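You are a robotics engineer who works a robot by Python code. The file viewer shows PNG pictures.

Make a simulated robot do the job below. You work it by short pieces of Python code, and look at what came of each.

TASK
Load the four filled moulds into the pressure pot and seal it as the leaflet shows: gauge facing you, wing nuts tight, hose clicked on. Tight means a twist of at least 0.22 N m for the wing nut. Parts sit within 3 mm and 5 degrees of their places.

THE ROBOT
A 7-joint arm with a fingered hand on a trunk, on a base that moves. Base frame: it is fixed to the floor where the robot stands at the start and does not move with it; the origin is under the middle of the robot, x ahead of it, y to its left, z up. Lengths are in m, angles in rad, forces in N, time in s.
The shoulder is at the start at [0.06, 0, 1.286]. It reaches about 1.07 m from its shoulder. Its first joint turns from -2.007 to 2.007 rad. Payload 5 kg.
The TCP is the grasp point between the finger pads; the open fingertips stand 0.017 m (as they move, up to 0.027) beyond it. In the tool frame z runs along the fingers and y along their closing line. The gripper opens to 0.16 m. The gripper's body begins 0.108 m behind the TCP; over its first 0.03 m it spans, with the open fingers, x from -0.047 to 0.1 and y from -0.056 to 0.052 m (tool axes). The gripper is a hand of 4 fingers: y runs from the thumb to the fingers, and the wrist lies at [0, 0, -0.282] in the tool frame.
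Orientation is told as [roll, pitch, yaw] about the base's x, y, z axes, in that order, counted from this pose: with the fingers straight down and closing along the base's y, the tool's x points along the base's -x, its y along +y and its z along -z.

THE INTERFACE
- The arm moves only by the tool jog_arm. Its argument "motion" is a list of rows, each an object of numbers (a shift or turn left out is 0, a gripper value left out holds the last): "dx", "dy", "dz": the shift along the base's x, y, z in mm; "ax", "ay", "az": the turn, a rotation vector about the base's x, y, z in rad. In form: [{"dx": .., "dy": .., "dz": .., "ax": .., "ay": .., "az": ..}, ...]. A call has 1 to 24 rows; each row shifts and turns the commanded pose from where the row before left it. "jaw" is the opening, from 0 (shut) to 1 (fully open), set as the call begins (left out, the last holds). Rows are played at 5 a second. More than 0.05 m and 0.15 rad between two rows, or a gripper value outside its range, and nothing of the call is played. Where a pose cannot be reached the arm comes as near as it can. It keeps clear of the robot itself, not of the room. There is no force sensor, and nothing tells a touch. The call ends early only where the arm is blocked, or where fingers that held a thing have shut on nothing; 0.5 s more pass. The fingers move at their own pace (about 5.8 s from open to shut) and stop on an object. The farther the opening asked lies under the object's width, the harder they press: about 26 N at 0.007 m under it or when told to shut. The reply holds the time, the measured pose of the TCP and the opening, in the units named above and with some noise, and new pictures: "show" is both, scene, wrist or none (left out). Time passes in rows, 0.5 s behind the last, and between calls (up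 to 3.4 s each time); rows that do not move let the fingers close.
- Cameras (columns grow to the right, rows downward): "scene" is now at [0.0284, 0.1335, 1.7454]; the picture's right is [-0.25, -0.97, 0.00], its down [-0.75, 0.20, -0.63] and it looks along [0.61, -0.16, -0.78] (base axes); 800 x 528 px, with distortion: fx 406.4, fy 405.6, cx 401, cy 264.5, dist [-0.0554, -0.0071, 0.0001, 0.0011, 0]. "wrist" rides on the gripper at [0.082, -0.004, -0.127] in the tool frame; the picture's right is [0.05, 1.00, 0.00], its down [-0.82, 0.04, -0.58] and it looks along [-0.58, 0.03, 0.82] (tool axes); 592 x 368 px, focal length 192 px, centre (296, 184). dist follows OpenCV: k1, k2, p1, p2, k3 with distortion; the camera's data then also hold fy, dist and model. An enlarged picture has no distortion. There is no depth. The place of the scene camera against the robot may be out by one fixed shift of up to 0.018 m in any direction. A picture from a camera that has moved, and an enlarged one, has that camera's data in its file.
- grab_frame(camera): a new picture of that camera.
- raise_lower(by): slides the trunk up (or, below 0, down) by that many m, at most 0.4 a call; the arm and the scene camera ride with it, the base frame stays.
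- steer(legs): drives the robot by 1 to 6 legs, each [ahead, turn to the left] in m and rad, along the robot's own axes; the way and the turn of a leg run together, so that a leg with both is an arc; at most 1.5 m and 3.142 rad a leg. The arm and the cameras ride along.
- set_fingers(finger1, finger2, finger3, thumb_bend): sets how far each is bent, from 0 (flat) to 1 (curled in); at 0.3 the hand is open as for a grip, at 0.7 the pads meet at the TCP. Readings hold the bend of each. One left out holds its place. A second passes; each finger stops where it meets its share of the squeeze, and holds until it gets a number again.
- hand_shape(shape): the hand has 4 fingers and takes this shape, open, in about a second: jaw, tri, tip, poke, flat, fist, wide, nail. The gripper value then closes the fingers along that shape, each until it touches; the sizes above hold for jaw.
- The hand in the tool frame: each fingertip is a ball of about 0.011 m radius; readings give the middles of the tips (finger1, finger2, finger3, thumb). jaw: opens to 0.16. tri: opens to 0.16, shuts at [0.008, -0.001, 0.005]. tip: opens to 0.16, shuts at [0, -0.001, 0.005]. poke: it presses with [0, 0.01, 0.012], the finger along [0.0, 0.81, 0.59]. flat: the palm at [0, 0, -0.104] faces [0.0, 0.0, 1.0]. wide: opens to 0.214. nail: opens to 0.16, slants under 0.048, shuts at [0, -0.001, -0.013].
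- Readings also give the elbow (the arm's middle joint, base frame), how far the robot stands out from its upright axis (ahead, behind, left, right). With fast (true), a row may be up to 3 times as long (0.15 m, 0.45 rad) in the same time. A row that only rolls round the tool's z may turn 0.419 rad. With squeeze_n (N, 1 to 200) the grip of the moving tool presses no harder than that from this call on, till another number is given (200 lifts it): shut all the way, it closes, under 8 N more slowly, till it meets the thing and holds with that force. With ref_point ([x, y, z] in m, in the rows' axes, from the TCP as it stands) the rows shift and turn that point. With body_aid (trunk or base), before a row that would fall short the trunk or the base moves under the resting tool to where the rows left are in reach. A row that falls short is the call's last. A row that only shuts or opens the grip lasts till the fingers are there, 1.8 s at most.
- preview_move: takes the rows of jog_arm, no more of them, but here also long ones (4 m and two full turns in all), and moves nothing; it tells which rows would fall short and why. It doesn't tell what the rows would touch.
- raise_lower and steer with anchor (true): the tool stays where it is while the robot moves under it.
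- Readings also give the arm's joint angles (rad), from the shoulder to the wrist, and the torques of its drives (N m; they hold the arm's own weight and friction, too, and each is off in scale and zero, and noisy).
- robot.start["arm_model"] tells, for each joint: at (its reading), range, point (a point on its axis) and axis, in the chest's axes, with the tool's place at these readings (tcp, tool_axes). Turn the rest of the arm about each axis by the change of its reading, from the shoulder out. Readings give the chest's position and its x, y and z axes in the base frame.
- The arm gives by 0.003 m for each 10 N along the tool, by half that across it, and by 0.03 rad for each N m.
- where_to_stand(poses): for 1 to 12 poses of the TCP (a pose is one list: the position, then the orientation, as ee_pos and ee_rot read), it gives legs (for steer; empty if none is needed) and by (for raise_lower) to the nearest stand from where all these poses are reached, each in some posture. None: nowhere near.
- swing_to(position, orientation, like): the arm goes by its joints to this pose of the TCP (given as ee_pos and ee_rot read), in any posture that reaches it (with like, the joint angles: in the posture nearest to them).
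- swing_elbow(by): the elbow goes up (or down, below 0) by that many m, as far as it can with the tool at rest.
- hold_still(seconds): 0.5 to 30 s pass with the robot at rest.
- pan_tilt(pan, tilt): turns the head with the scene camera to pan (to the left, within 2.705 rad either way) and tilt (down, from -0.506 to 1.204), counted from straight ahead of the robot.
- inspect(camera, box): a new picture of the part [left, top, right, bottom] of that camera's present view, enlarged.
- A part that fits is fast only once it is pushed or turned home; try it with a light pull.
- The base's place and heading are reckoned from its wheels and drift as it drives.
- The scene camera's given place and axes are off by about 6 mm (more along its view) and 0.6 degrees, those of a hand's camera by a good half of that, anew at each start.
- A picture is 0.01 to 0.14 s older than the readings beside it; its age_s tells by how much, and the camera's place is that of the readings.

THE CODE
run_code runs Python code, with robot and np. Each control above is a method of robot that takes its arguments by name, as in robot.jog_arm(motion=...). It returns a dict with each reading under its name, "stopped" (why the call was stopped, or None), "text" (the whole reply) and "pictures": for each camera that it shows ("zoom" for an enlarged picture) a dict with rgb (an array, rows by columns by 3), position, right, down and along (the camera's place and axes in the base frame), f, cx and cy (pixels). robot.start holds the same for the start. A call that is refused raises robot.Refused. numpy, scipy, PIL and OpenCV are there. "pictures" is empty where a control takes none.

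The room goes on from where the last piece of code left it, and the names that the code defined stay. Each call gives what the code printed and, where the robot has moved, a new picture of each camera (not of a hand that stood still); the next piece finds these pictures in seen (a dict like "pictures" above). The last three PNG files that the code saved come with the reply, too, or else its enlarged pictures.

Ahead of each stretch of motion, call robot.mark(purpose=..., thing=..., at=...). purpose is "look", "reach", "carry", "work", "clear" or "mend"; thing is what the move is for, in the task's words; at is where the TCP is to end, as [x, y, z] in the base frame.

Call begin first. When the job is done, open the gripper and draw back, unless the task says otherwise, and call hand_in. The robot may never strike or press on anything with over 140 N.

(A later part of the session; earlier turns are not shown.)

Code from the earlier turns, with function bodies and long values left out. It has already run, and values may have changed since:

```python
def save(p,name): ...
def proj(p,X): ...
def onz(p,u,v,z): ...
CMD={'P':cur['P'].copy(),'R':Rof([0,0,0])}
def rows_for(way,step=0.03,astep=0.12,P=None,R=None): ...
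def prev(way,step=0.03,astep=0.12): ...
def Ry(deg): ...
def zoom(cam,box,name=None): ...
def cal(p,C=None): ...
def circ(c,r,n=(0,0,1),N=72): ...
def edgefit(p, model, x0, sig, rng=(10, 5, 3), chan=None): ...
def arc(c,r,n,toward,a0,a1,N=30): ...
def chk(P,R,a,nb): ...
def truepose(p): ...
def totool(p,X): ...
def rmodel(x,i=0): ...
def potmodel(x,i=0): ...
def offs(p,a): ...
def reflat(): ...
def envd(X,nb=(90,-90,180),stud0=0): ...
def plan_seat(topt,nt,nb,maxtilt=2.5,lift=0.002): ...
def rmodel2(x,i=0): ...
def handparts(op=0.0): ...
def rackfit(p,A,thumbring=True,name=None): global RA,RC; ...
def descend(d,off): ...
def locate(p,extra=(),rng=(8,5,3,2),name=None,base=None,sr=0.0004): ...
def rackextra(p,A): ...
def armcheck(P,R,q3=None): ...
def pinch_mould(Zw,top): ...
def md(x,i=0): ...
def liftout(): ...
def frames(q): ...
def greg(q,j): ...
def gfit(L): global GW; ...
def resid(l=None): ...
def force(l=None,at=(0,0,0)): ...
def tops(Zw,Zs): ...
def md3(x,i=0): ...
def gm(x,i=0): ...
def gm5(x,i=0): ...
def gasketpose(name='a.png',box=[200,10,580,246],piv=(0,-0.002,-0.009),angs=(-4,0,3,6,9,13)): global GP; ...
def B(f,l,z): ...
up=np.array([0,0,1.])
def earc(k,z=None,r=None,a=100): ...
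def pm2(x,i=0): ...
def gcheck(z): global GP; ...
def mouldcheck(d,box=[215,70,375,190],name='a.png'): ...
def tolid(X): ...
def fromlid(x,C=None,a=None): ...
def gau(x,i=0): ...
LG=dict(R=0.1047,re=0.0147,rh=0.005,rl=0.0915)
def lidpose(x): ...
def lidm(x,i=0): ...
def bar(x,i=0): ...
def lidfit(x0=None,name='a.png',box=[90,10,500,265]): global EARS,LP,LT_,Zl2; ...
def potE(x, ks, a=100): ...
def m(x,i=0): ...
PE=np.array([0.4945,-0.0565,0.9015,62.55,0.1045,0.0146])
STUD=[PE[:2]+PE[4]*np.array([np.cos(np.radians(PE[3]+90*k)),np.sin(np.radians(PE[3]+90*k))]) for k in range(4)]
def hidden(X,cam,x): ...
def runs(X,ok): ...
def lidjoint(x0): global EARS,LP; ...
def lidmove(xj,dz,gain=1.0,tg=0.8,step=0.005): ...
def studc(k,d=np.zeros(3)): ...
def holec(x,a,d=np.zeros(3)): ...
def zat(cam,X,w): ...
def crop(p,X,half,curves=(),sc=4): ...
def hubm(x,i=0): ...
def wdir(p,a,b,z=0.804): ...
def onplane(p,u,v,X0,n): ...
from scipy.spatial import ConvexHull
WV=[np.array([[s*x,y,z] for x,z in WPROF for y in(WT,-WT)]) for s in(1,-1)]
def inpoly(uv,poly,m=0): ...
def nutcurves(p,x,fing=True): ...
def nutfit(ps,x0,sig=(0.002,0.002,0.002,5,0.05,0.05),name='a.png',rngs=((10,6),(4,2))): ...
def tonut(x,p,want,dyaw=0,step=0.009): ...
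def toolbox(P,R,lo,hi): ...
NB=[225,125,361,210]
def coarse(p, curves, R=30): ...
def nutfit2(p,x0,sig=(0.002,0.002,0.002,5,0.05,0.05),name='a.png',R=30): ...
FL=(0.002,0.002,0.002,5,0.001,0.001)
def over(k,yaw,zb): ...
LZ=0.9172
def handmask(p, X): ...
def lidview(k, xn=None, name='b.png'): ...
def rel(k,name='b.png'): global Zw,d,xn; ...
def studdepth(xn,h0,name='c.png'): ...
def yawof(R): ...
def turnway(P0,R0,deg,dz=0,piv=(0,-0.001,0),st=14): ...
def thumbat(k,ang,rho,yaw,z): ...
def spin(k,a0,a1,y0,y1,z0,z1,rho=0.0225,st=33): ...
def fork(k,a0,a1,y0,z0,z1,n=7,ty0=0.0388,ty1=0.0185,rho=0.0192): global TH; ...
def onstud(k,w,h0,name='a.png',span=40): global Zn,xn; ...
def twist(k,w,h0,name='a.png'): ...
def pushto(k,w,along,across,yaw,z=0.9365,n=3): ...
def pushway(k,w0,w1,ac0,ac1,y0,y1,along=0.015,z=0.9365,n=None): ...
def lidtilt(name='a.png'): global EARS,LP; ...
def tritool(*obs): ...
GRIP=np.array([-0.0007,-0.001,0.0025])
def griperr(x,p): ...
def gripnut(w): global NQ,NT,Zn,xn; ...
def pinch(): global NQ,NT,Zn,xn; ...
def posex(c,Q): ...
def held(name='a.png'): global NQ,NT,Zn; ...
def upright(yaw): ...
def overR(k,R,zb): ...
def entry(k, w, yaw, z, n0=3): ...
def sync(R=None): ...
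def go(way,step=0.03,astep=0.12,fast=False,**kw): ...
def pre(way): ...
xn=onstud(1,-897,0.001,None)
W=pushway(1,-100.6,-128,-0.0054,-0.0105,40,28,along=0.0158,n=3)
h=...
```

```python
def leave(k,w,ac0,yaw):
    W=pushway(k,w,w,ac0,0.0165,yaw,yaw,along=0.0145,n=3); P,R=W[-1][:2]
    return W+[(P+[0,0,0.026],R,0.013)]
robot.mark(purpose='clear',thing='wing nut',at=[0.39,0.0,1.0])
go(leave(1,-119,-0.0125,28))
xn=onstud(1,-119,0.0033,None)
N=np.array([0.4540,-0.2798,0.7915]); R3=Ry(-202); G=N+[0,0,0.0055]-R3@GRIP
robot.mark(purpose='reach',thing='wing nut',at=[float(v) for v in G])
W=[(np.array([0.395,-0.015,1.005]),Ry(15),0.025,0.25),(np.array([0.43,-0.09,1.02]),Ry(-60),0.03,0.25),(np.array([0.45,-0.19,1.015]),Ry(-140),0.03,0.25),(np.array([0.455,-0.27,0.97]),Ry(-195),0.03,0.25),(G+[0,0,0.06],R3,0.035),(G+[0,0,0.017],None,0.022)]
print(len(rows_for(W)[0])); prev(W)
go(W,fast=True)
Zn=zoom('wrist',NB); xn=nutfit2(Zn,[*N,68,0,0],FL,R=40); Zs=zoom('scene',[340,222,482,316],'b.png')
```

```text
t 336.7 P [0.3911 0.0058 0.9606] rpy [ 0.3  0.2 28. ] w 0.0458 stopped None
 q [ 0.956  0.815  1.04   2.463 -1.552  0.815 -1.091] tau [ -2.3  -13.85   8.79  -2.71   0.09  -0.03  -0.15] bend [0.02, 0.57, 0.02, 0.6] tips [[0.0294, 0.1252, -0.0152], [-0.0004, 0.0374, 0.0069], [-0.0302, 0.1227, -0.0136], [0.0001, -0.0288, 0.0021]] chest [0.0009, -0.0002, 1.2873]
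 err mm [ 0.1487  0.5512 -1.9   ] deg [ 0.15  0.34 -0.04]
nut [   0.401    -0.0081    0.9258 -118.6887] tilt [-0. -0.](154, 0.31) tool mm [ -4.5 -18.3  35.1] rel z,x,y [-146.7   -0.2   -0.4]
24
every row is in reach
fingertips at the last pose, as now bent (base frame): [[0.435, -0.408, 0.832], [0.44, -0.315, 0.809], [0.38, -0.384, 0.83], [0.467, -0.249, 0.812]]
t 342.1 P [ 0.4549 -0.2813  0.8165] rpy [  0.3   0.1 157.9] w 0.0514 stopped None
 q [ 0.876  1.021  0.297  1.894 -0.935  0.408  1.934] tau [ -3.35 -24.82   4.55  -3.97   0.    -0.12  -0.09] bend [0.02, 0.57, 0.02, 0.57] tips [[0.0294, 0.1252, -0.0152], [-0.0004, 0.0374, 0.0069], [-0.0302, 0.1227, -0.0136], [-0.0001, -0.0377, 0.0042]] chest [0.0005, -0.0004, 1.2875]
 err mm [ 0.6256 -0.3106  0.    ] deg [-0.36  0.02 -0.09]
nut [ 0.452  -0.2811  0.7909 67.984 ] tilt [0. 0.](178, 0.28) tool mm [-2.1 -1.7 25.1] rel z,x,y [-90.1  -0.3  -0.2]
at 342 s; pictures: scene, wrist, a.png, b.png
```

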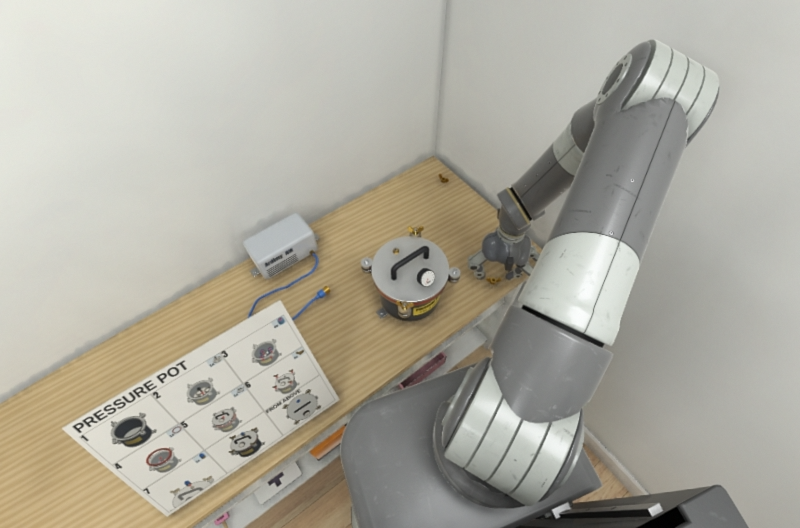

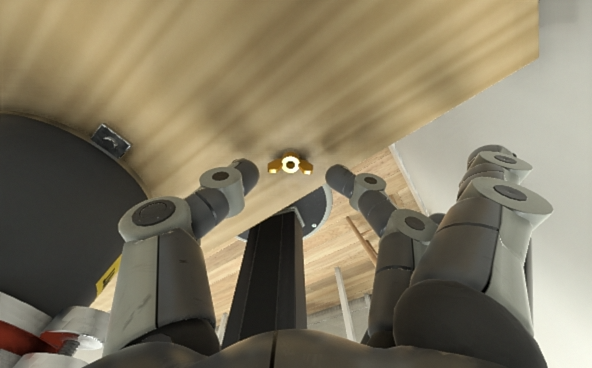

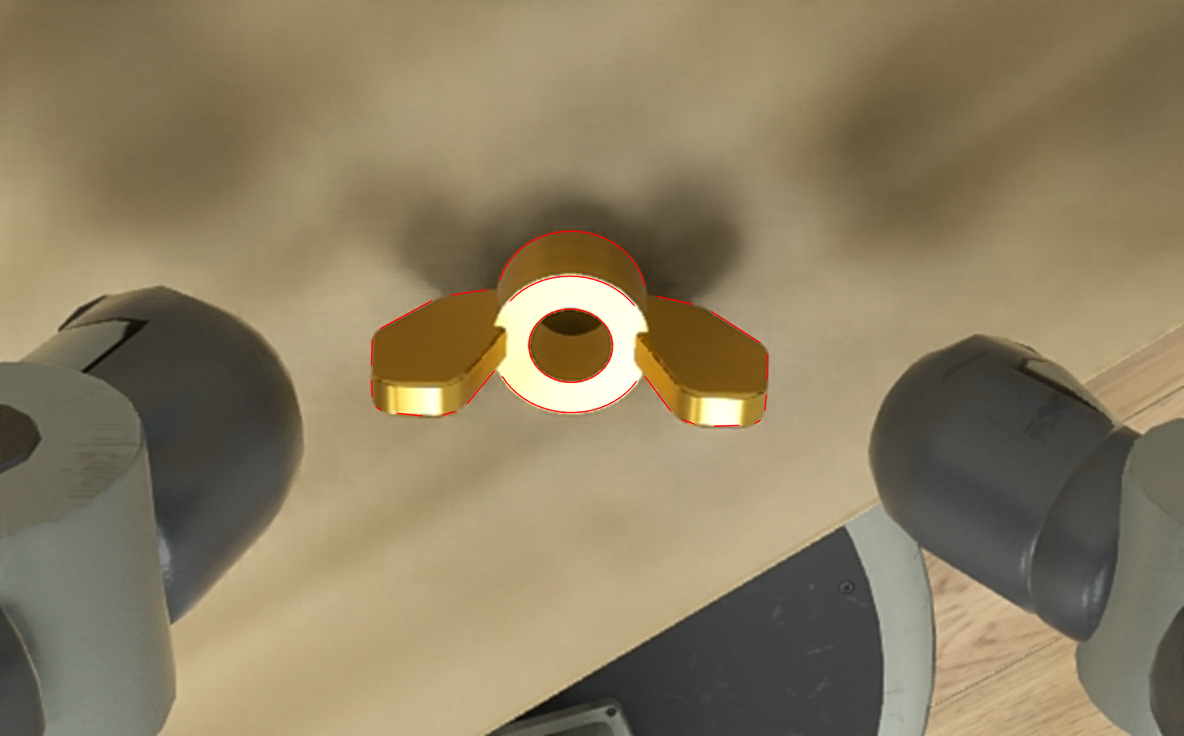

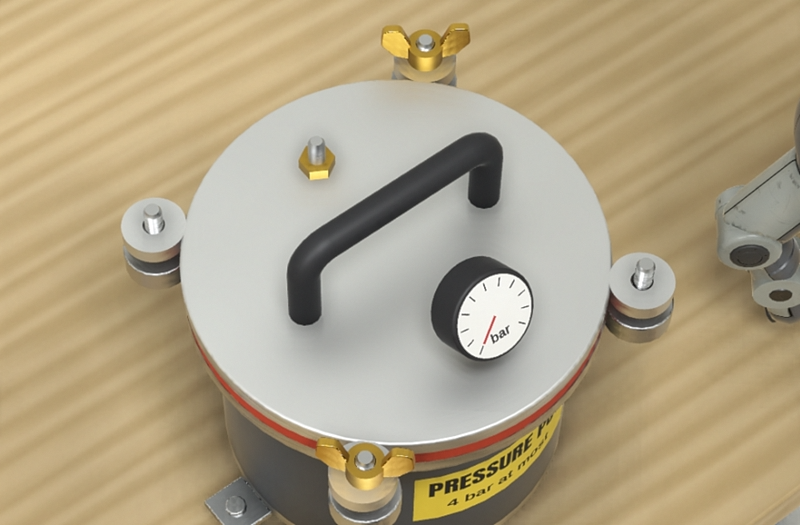

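```python
e=gripnut(68)
if abs(e[0])<0.0012 and abs(e[1])<0.0022 and abs(e[2])<0.0018:
    pinch()
    robot.mark(purpose='carry',thing='wing nut',at=[float(STUD[2][0]),float(STUD[2][1]),0.94])
    go([(CMD['P']+[0,0,0.016],None,0.008)]); xn=held()
```

```text
t 343.1 P [ 0.454  -0.2794  0.7988] rpy [  0.3   0.2 157.9] w 0.0489 stopped None
 q [ 0.852  1.054  0.269  1.878 -0.935  0.372  1.96 ] tau [ -3.42 -24.3    4.65  -3.54  -0.14  -0.18  -0.09] bend [0.02, 0.58, 0.03, 0.58] tips [[0.0298, 0.1239, -0.0149], [0.0001, 0.0337, 0.0062], [-0.0305, 0.1222, -0.0127], [0.0002, -0.037, 0.0036]] chest [0.0006, -0.0002, 1.2875]
 err mm [ 0.7583  0.5909 -0.5971] deg [-0.4  -0.08 -0.09]
nut [ 0.4535 -0.2801  0.7919 67.7961] tilt [0.  0.1](179, 0.26) tool mm [ 0.4 -0.3  7.8] rel z,x,y [-90.1  -0.4  -0.3]
grip err [ 1.1385  0.7737 -0.2162] (array([-0.2, -0.3,  0.4]), 1.4)
344.4 tip 0.0364 [0.09, 0.61, 0.11, 0.61] [[0.0308, 0.1138, -0.0064], [0.0, 0.0285, 0.006], [-0.0304, 0.1142, -0.0056], [-0.0004, -0.0298, 0.0043]] None
nut [ 0.4539 -0.28    0.7926 67.7666] tilt [0.4 0.8](159, 0.28) tool mm [ 0.7 -0.4  7.1] rel z,x,y [-90.1  -0.5  -1.1]
t 345.3 P [ 0.4507 -0.2799  0.8147] rpy [  0.5   0.2 157.9] w 0.0363 stopped None
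 q [ 0.864  1.016  0.283  1.904 -0.923  0.391  1.941] tau [ -2.22 -23.96   5.34  -4.4   -0.01   0.02  -0.14] bend [0.18, 0.61, 0.25, 0.61] tips [[0.0294, 0.1049, 0.0001], [0.0, 0.0285, 0.006], [-0.0288, 0.0963, 0.0047], [-0.0004, -0.0298, 0.0043]] chest [0.0007, -0.0003, 1.2875]
 err mm [-2.5417  0.0909 -0.6971] deg [-0.51 -0.04 -0.09]
nut [ 0.4536 -0.2797  0.808  67.5842] tilt [0.5 1.2](157, 0.28) tool mm [ 0.6 -0.2  7.4] rel z,x,y [-90.2  -0.4  -1.5]
at 345 s; pictures: scene, wrist, b.png, a.png
```

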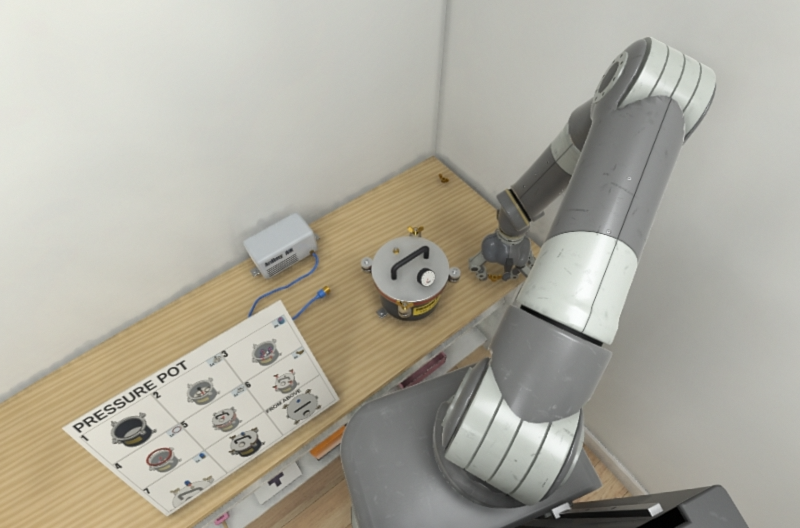

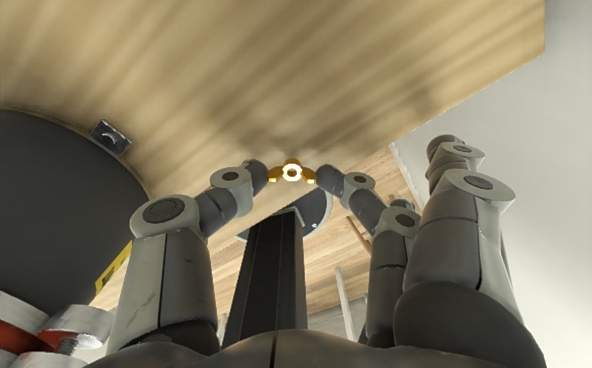

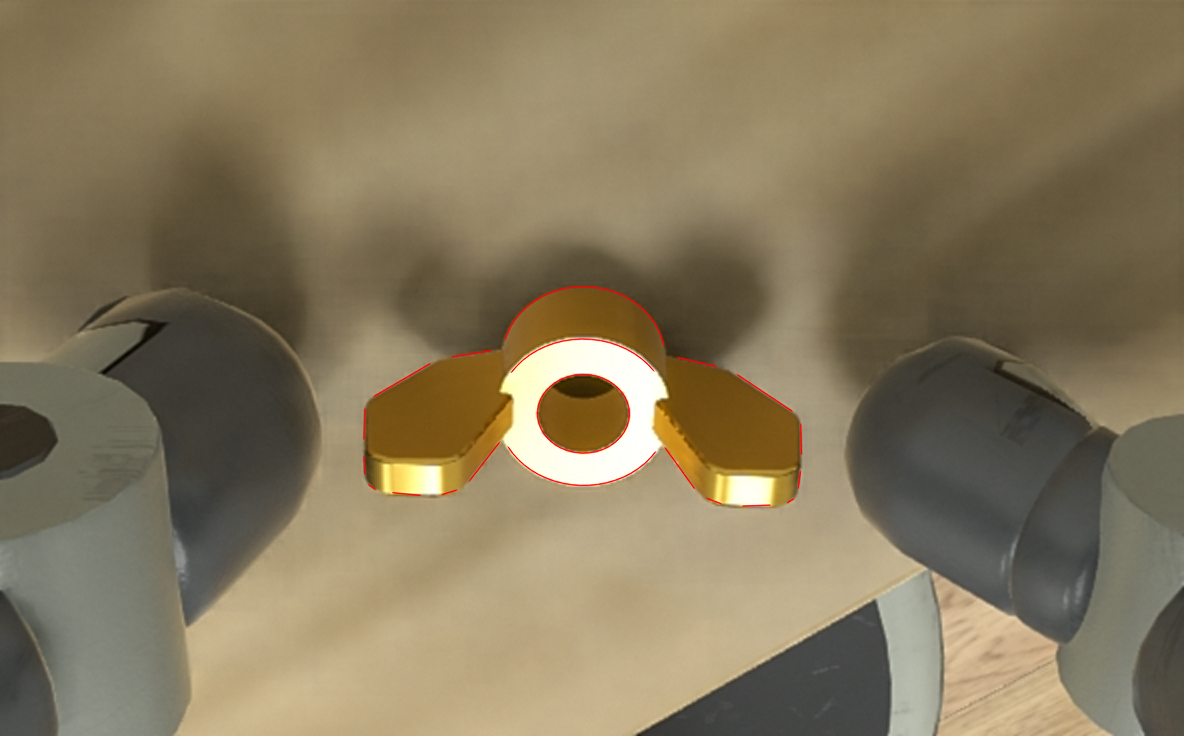

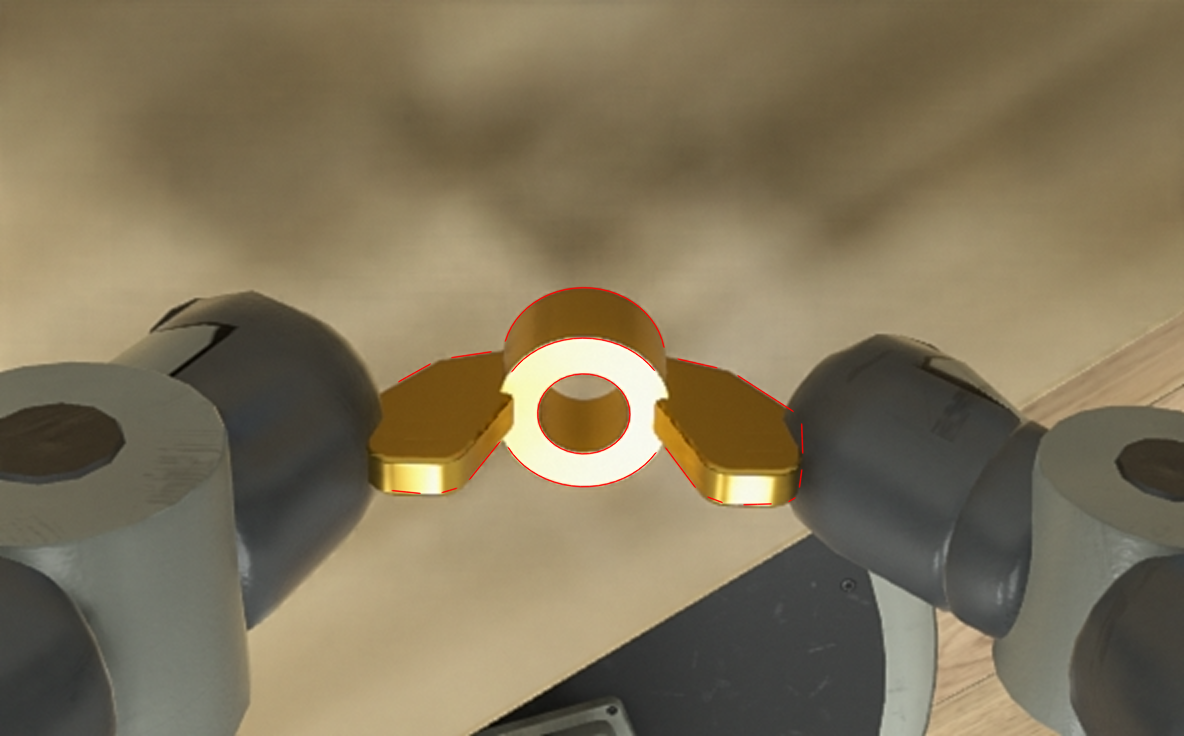

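```python
R=upright(-213); P=overR(2,R,0.9355)
go([(CMD['P']+[0,0,0.09],None,0.035),(np.array([0.449,-0.25,0.962]),R,0.03),(P+[0,-0.022,0.016],None,0.03),(P,None,0.01)])
e=rel(2); Zs=zat('scene',[*STUD[2],0.93],80); save(Zs,'c.png')
```

```text
t 348.2 P [ 0.4446 -0.1477  0.9526] rpy [  0.5   1.7 147.1] w 0.0363 stopped None
 q [ 0.717  0.602  0.393  2.25  -0.791  0.435  2.286] tau [ -2.6  -18.68   4.28  -4.45   0.03  -0.05  -0.13] bend [0.27, 0.61, 0.27, 0.61] tips [[0.0298, 0.0953, 0.004], [0.0, 0.0285, 0.006], [-0.0302, 0.0948, 0.0053], [-0.0004, -0.0298, 0.0043]] chest [0.0008, -0.0002, 1.2876]
 err mm [-0.9419  1.2306 -0.7063] deg [-0.12 -0.07  0.07]
nut [ 0.4434 -0.1492  0.9442 57.1323] tilt [-0.1  0.1](156, 0.27) tool mm [ 0.5 -0.2  7.6] rel z,x,y [-89.9  -0.3  -1.7]
lidview [-1.5205 -0.3611 -0.7262] -0.58 (161, 0.36)
stud in tool [ 1.4862 -0.7513 22.0786] nut bottom [ 0.2359 -0.2882 17.9866] stud-nut [ 1.2503 -0.463   4.0921]
at 348 s; pictures: scene, wrist, b.png, c.png
```

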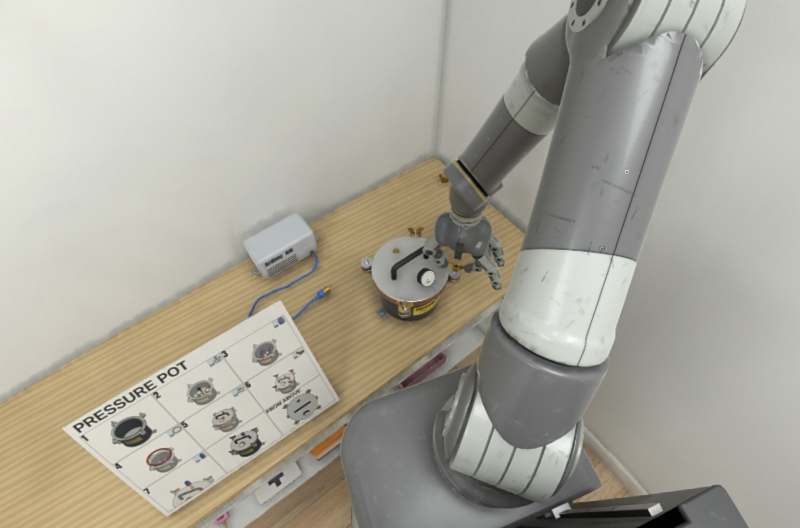

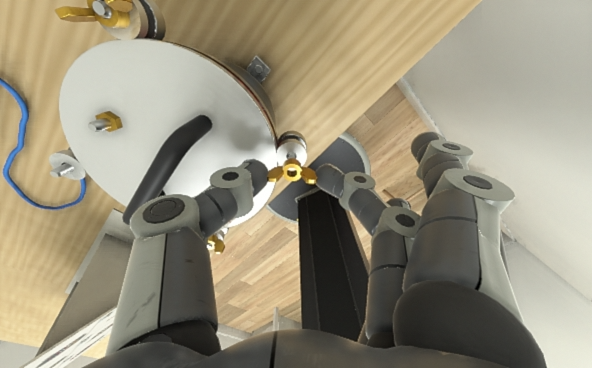

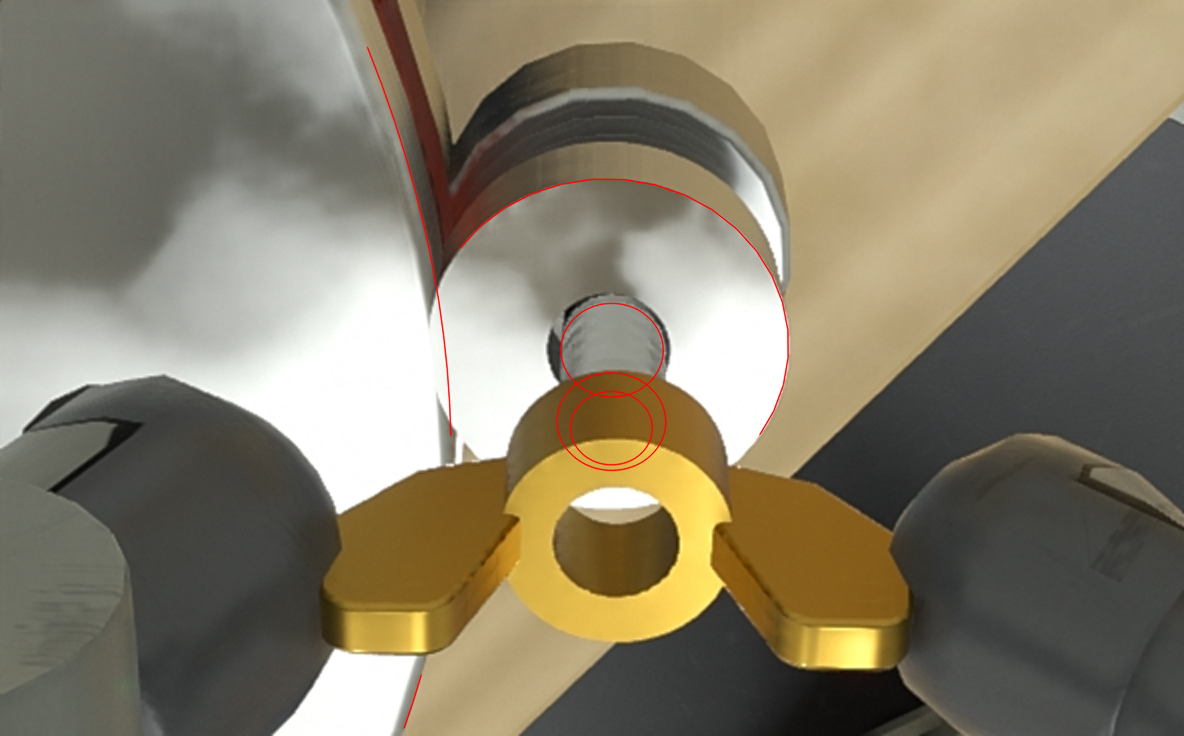

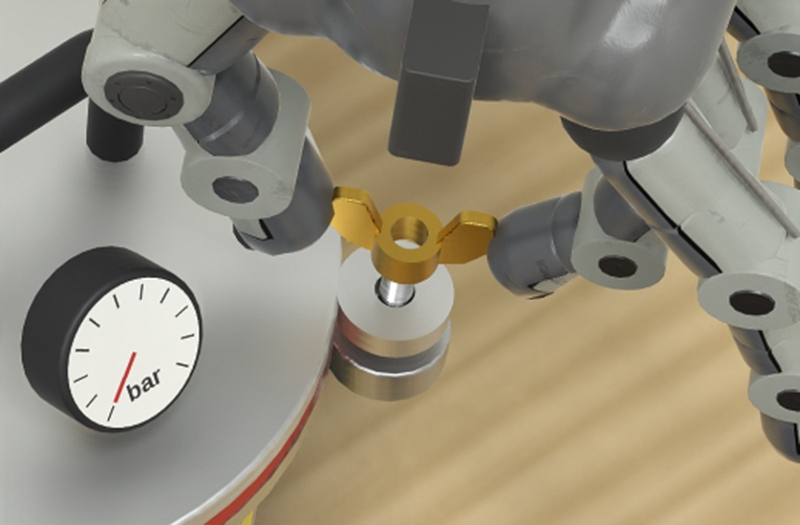

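```python
def earfit(p,k,xn):
    q=cal(p); o=np.array([*(STUD[k]-PE[:2]),0]); c=np.array([*STUD[k],LZ]); X=arc(c,LG['re'],up,o,-150,150)
    cn,Qn=lidpose(xn); h=proj(q,cn+np.vstack(WV+[circ([0,0,0],0.008),circ([0,0,-0.0104],0.008)])@Qn.T); L=runs(X,~inpoly(proj(q,X),h[ConvexHull(h).vertices],3))
    L.append(arc(c,LG['rh'],up,q['position']-c,-80,80))
    d=coarse(p,L,12); d=onz(q,*proj(q,c+d)[0],LZ)-c
    x,e=edgefit(p,lambda x,i=0:[l+[x[0],x[1],0] for l in L],d[:2],[0.002,0.002],rng=(3,2)); print('ear',p['cam'],x*1000,e); return np.array([*x,0])
def tworel(k,so=(0,0)):
    Zw_=zat('wrist',[*STUD[k],0.93],100); Zs=zat('scene',[*STUD[k],0.93],100); A=np.zeros((3,3)); b=np.zeros(3)
    for p in (Zw_,Zs):
        x=nutfit2(p,xn,(0.002,0.002,0.0005,3,0.02,0.02),None,R=15); d=earfit(p,k,x); o=cal(p)['position']; r=x[:3]-o; r/=np.linalg.norm(r); M=np.eye(3)-np.outer(r,r); A+=M; b+=M@(o-d)
    X=np.linalg.solve(A,b); bt=X-lidpose(xn)[1][:,2]*0.0104; e=np.array([*STUD[k],0.9305])-bt; print('ear axis - nut bottom, world mm',e*1000,'tool',CMD['R'].T@(e*[1,1,0])*1000); return e
ew=tworel(2)
```

```text
nut [ 0.4435 -0.1493  0.9445 57.0628] tilt [-0.2  0. ](153, 0.36) tool mm [ 0.7 -0.2  7.3] rel z,x,y [-89.9  -0.3  -1.6]
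ear wrist [-1.2367 -0.2618] (45, 0.58)
nut [ 0.4451 -0.1492  0.944  57.0296] tilt [-1.1 -1.7](154, 0.24)
ear scene [-0.1606  0.2155] (40, 0.35)
ear axis - nut bottom, world mm [ 1.4614 -0.0988 -3.8639] tool [ 1.279  -0.7132  0.0287]
at 348 s; pictures: 768_zoom.png, 770_zoom.png
```

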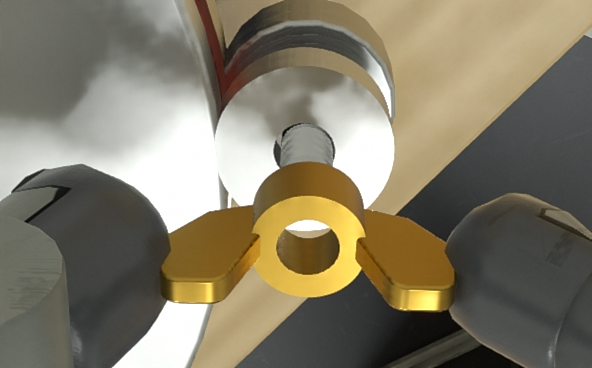

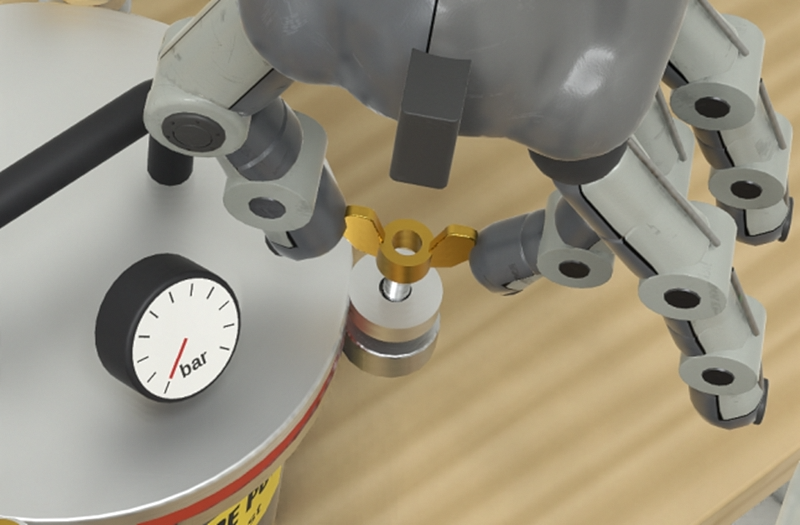

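```python
P1=CMD['P']+CMD['R'][:,0]*0.0012+CMD['R'][:,1]*-0.0003+[0,0,-0.002]
go([(P1,None),(P1+[0,0,-0.006],None,0.002)]); print(force())
e=rel(2); ew=tworel(2)
```

```text
t 349.2 P [ 0.4469 -0.1494  0.9452] rpy [  0.5   1.6 147. ] w 0.0362 stopped None
 q [ 0.7    0.625  0.375  2.238 -0.796  0.421  2.3  ] tau [ -3.34 -18.95   3.77  -5.08  -0.16  -0.26  -0.07] bend [0.27, 0.61, 0.27, 0.61] tips [[0.0298, 0.0953, 0.004], [0.0, 0.0285, 0.006], [-0.0302, 0.0948, 0.0053], [0.0007, -0.0309, 0.0042]] chest [0.0007, -0.0002, 1.2876]
 err mm [ 0.1886 -0.0677 -0.1361] deg [-0.09 -0.02 -0.04]
(array([-0.7,  0.5,  0.2]), 1.3)
nut [ 0.4461 -0.1493  0.9377 57.1697] tilt [0.6 1.4](158, 0.3) tool mm [ 0.4 -0.2  7.4] rel z,x,y [-89.8  -0.2  -3.2]
lidview [-0.34    0.3144 -0.1445] -0.16 (155, 0.46)
stud in tool [-0.0413 -0.5304 14.776 ] nut bottom [-0.1549 -0.2298 17.8246] stud-nut [ 0.1136 -0.3006 -3.0486]
nut [ 0.446  -0.1493  0.9377 56.9507] tilt [0.7 1.5](156, 0.39) tool mm [ 0.4 -0.2  7.5] rel z,x,y [-90.   -0.2  -3.4]
ear wrist [-1.5088  0.4457] (27, 0.45)
nut [ 0.4472 -0.1495  0.9373 57.0592] tilt [0.1 0.1](156, 0.25)
ear scene [0.0601 0.018 ] (44, 0.57)
ear axis - nut bottom, world mm [-0.6582  0.2358  3.7885] tool [-0.6802  0.1608 -0.017 ]
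at 349 s; pictures: scene, wrist, b.png
```

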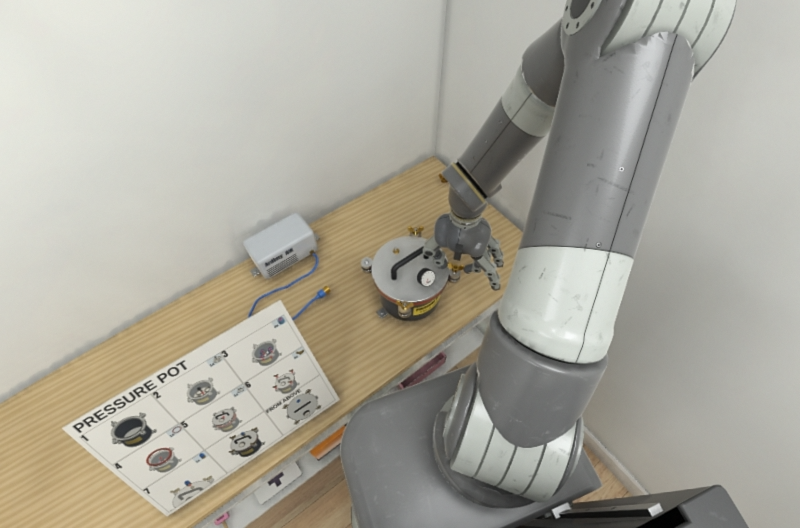

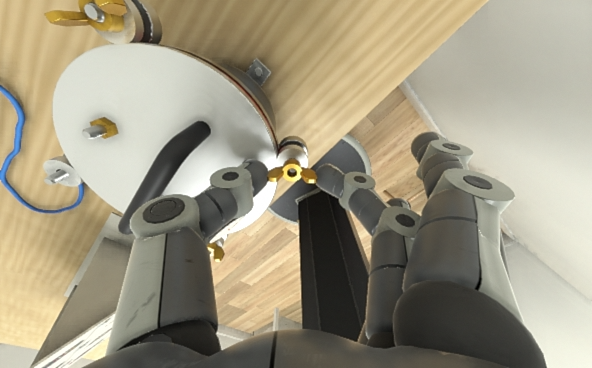

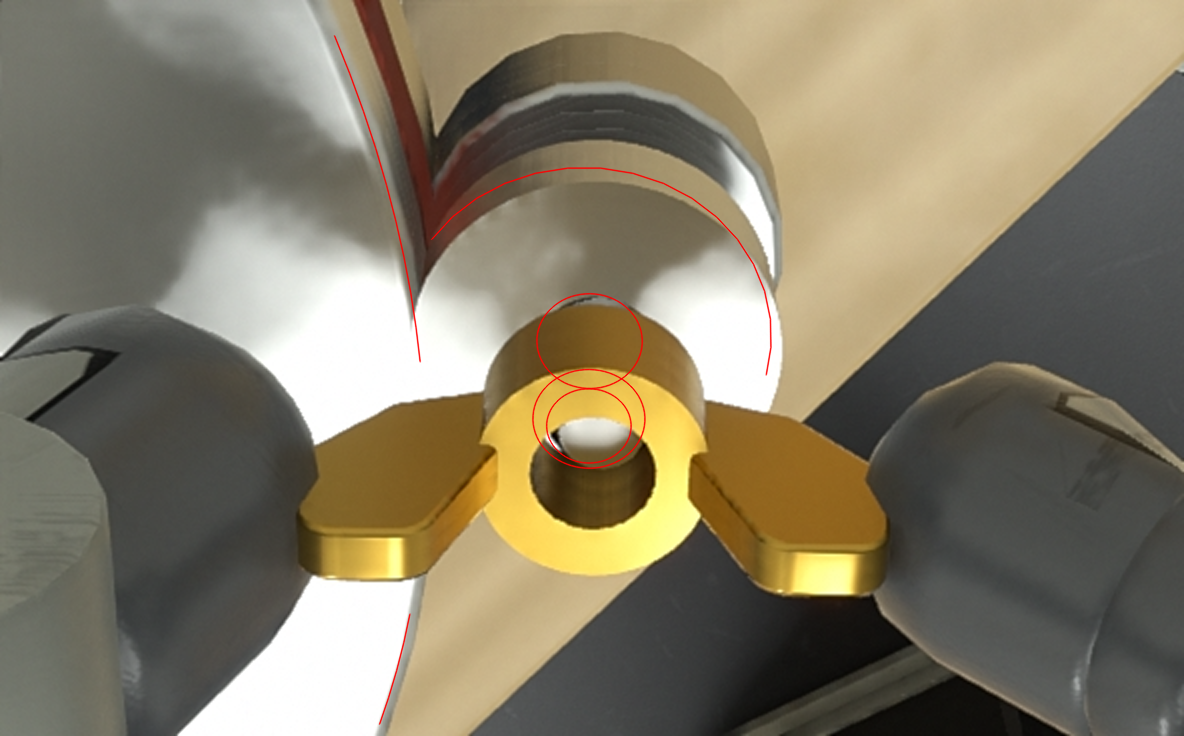

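```python
P1=CMD['P']+CMD['R'][:,0]*-0.0006+CMD['R'][:,1]*0.0003+[0,0,-0.0063]
robot.mark(purpose='work',thing='wing nut',at=[float(STUD[2][0]),float(STUD[2][1]),0.937])
go([(P1,None,0.0022)]+turnway(P1,CMD['R'],-24,piv=(0.0007,-0.0002,0.006),st=8)); print(force())
xn=held(); h=studdepth(xn,-0.002,'b.png')
```

```text
t 350.8 P [ 0.4463 -0.1492  0.9397] rpy [  0.6   1.8 123. ] w 0.036 stopped None
 q [ 0.602  0.623  0.274  2.231 -0.682  0.394  2.644] tau [ -2.85 -17.69   2.16  -4.89  -0.21   0.04  -0.07] bend [0.27, 0.61, 0.27, 0.61] tips [[0.0298, 0.0953, 0.004], [0.0, 0.0285, 0.006], [-0.0302, 0.0948, 0.0053], [0.0, -0.0312, 0.0042]] chest [0.0007, 0.0002, 1.287]
 err mm [ 0.047  -0.2407  0.6776] deg [-0.3   0.02  0.  ]
(array([0. , 1.6, 3.6]), 2.7)
nut [ 0.4449 -0.1493  0.932  33.7782] tilt [0.3 0.1](159, 0.29) tool mm [ 0.  -0.4  7.6] rel z,x,y [-89.2  -0.7  -2. ]
nut [ 0.4451 -0.1496  0.9326 33.9538] tilt [0.3 0.3](159, 0.3) tool mm [ 0.3 -0.4  7. ] rel z,x,y [-89.   -0.5  -2.1]
stud top above hub top mm [-1.9892  0.    ] (40, 0.13)
at 351 s; pictures: scene, wrist, a.png, b.png
```

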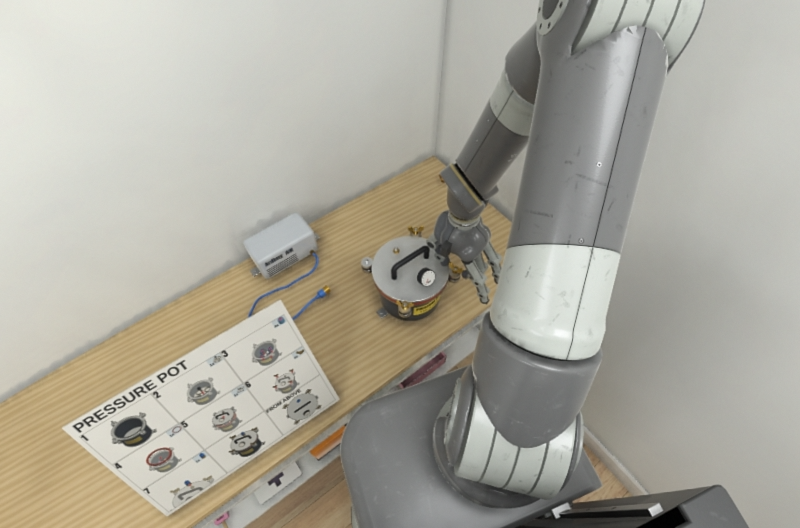

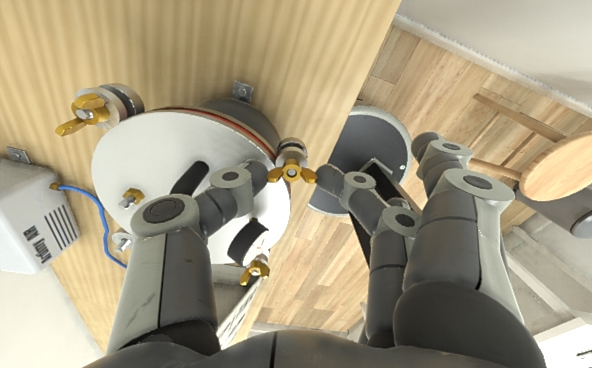

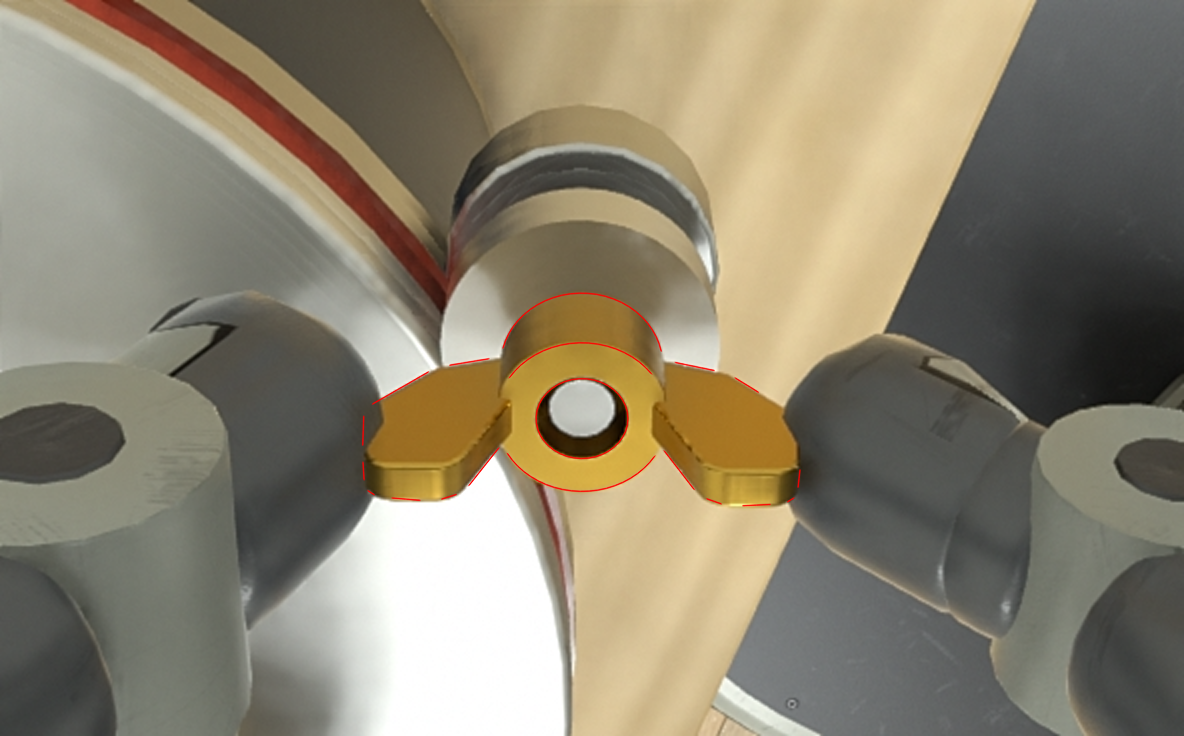

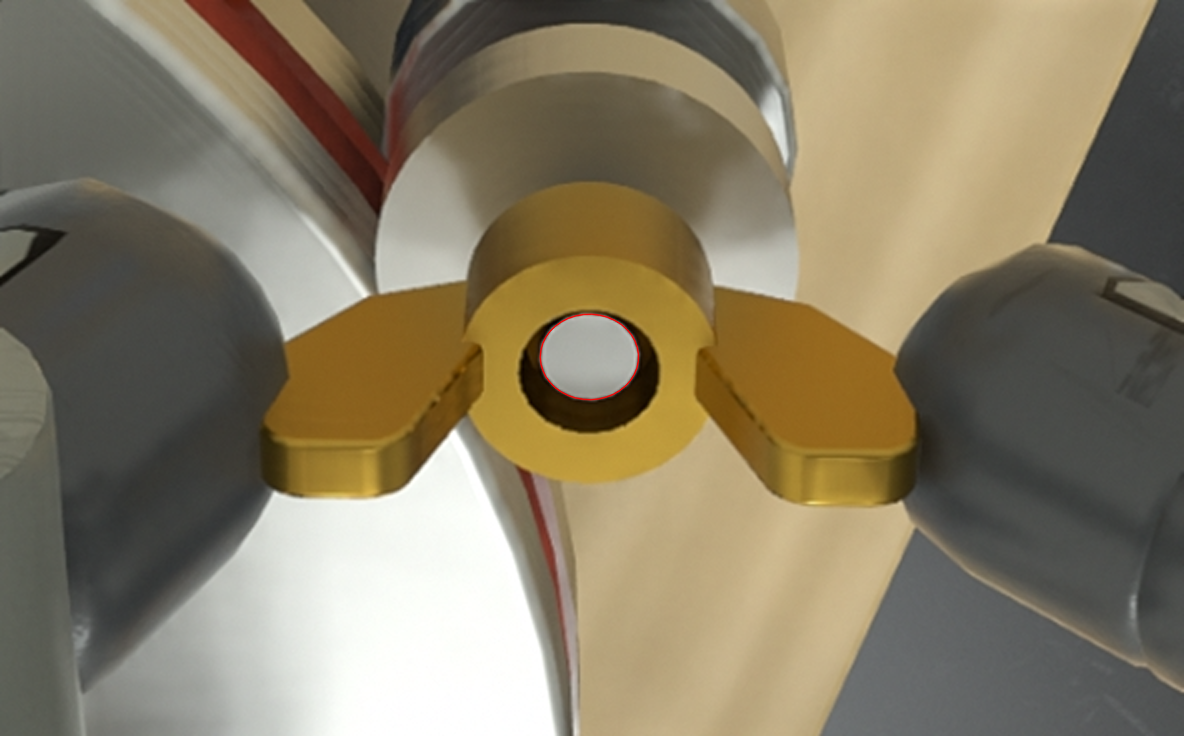

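```python
w=33.8
W=entry(2,w,-237,0.9405)+spin(2,w+50,w+50-630,-237,-232,0.9405,0.9385,rho=0.0192,st=35)
if pre(W):
    go(W,jaw=0.052/0.16,squeeze_n=200); F,_=force(at=(0,-0.039,0.004)); print(F)
    xn=onstud(2,w+5-630,0.0002,'b.png'); h=studdepth(xn,0.0002,None); print('T',57-xn[3],(h*1000+2.04)*288)
    W=spin(2,w+50-630,-1335,-232,-225,0.9385,0.9362,rho=0.0192,st=35)
    if h<0.0006 and np.linalg.norm(F)<8 and pre(W):
        go(W); tw=twist(2,-1390,0.0029); h=studdepth(xn,0.0027,'c.png'); print('T',57-xn[3],(h*1000+2.04)*288)
```

```text
every row is in reach
t 356.1 P [ 0.3975 -0.1735  0.9389] rpy [  0.2   0.  127.8] w 0.0482 stopped None
 q [ 0.752  0.595  0.297  2.318 -0.684  0.347  2.468] tau [ -3.51 -16.54   4.36  -2.86   0.01  -0.14  -0.22] bend [0.02, 0.57, 0.02, 0.59] tips [[0.0299, 0.125, -0.0157], [0.0007, 0.0355, 0.0061], [-0.0294, 0.1244, -0.015], [0.0002, -0.0345, 0.0028]] chest [0.0005, -0.0005, 1.2874]
 err mm [ 0.8343 -2.4512  0.4   ] deg [-0.11  0.14 -0.23]
[-0.1 -2.4  1.5]
nut [   0.4448   -0.1498    0.9306 -597.564 ] tilt [ 0.1 -0. ](111, 0.24) tool mm [ 12.6 -54.9   8.8] rel z,x,y [-5.4 -0.2  0.1]
nut [   0.4448   -0.1499    0.9308 -598.9842] tilt [0.6 0.1](108, 0.21) tool mm [ 12.7 -55.    8.4] rel z,x,y [-6.8 -0.4 -0.4]
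stud top above hub top mm [0.267  0.0105] (40, 0.17)
T 654.563985981738 664.403575100885
every row is in reach
t 362.1 P [ 0.4114 -0.1579  0.9371] rpy [  0.2   0.1 134.9] w 0.051 stopped None
 q [ 0.714  0.613  0.318  2.295 -0.724  0.365  2.423] tau [ -3.65 -18.21   4.43  -5.71  -0.1   -0.5   -0.05] bend [0.02, 0.57, 0.02, 0.57] tips [[0.0299, 0.125, -0.0157], [0.0007, 0.0355, 0.0061], [-0.0294, 0.1244, -0.015], [-0.0004, -0.0374, 0.0044]] chest [-0.0014, -0.0008, 1.2867]
 err mm [-2.5231  0.2247  0.9   ] deg [-0.24  0.08 -0.07]
nut [    0.4447    -0.1494     0.9278 -1377.4465] tilt [0.  0.1](163, 0.29) tool mm [ 18.  -30.1   9.3] rel z,x,y [-72.5   0.1  -0.2]
wing 62.6 thumb along 12.5 across 15.4 z 4.9 F [-2.2 -0.1  0.3] 2.7 Fn 1.9 twist 0.026
nut [    0.4448    -0.1496     0.9283 -1376.8722] tilt [-1.4  0.9](40, 0.66) tool mm [ 17.3 -30.    6.7] rel z,x,y [-71.8   1.5   0.3]
stud top above hub top mm [0.3233 0.0747] (17, 0.76)
T 1434.4464558990267 680.6435960204892
at 365 s; pictures: scene, wrist, b.png, a.png, c.png
```

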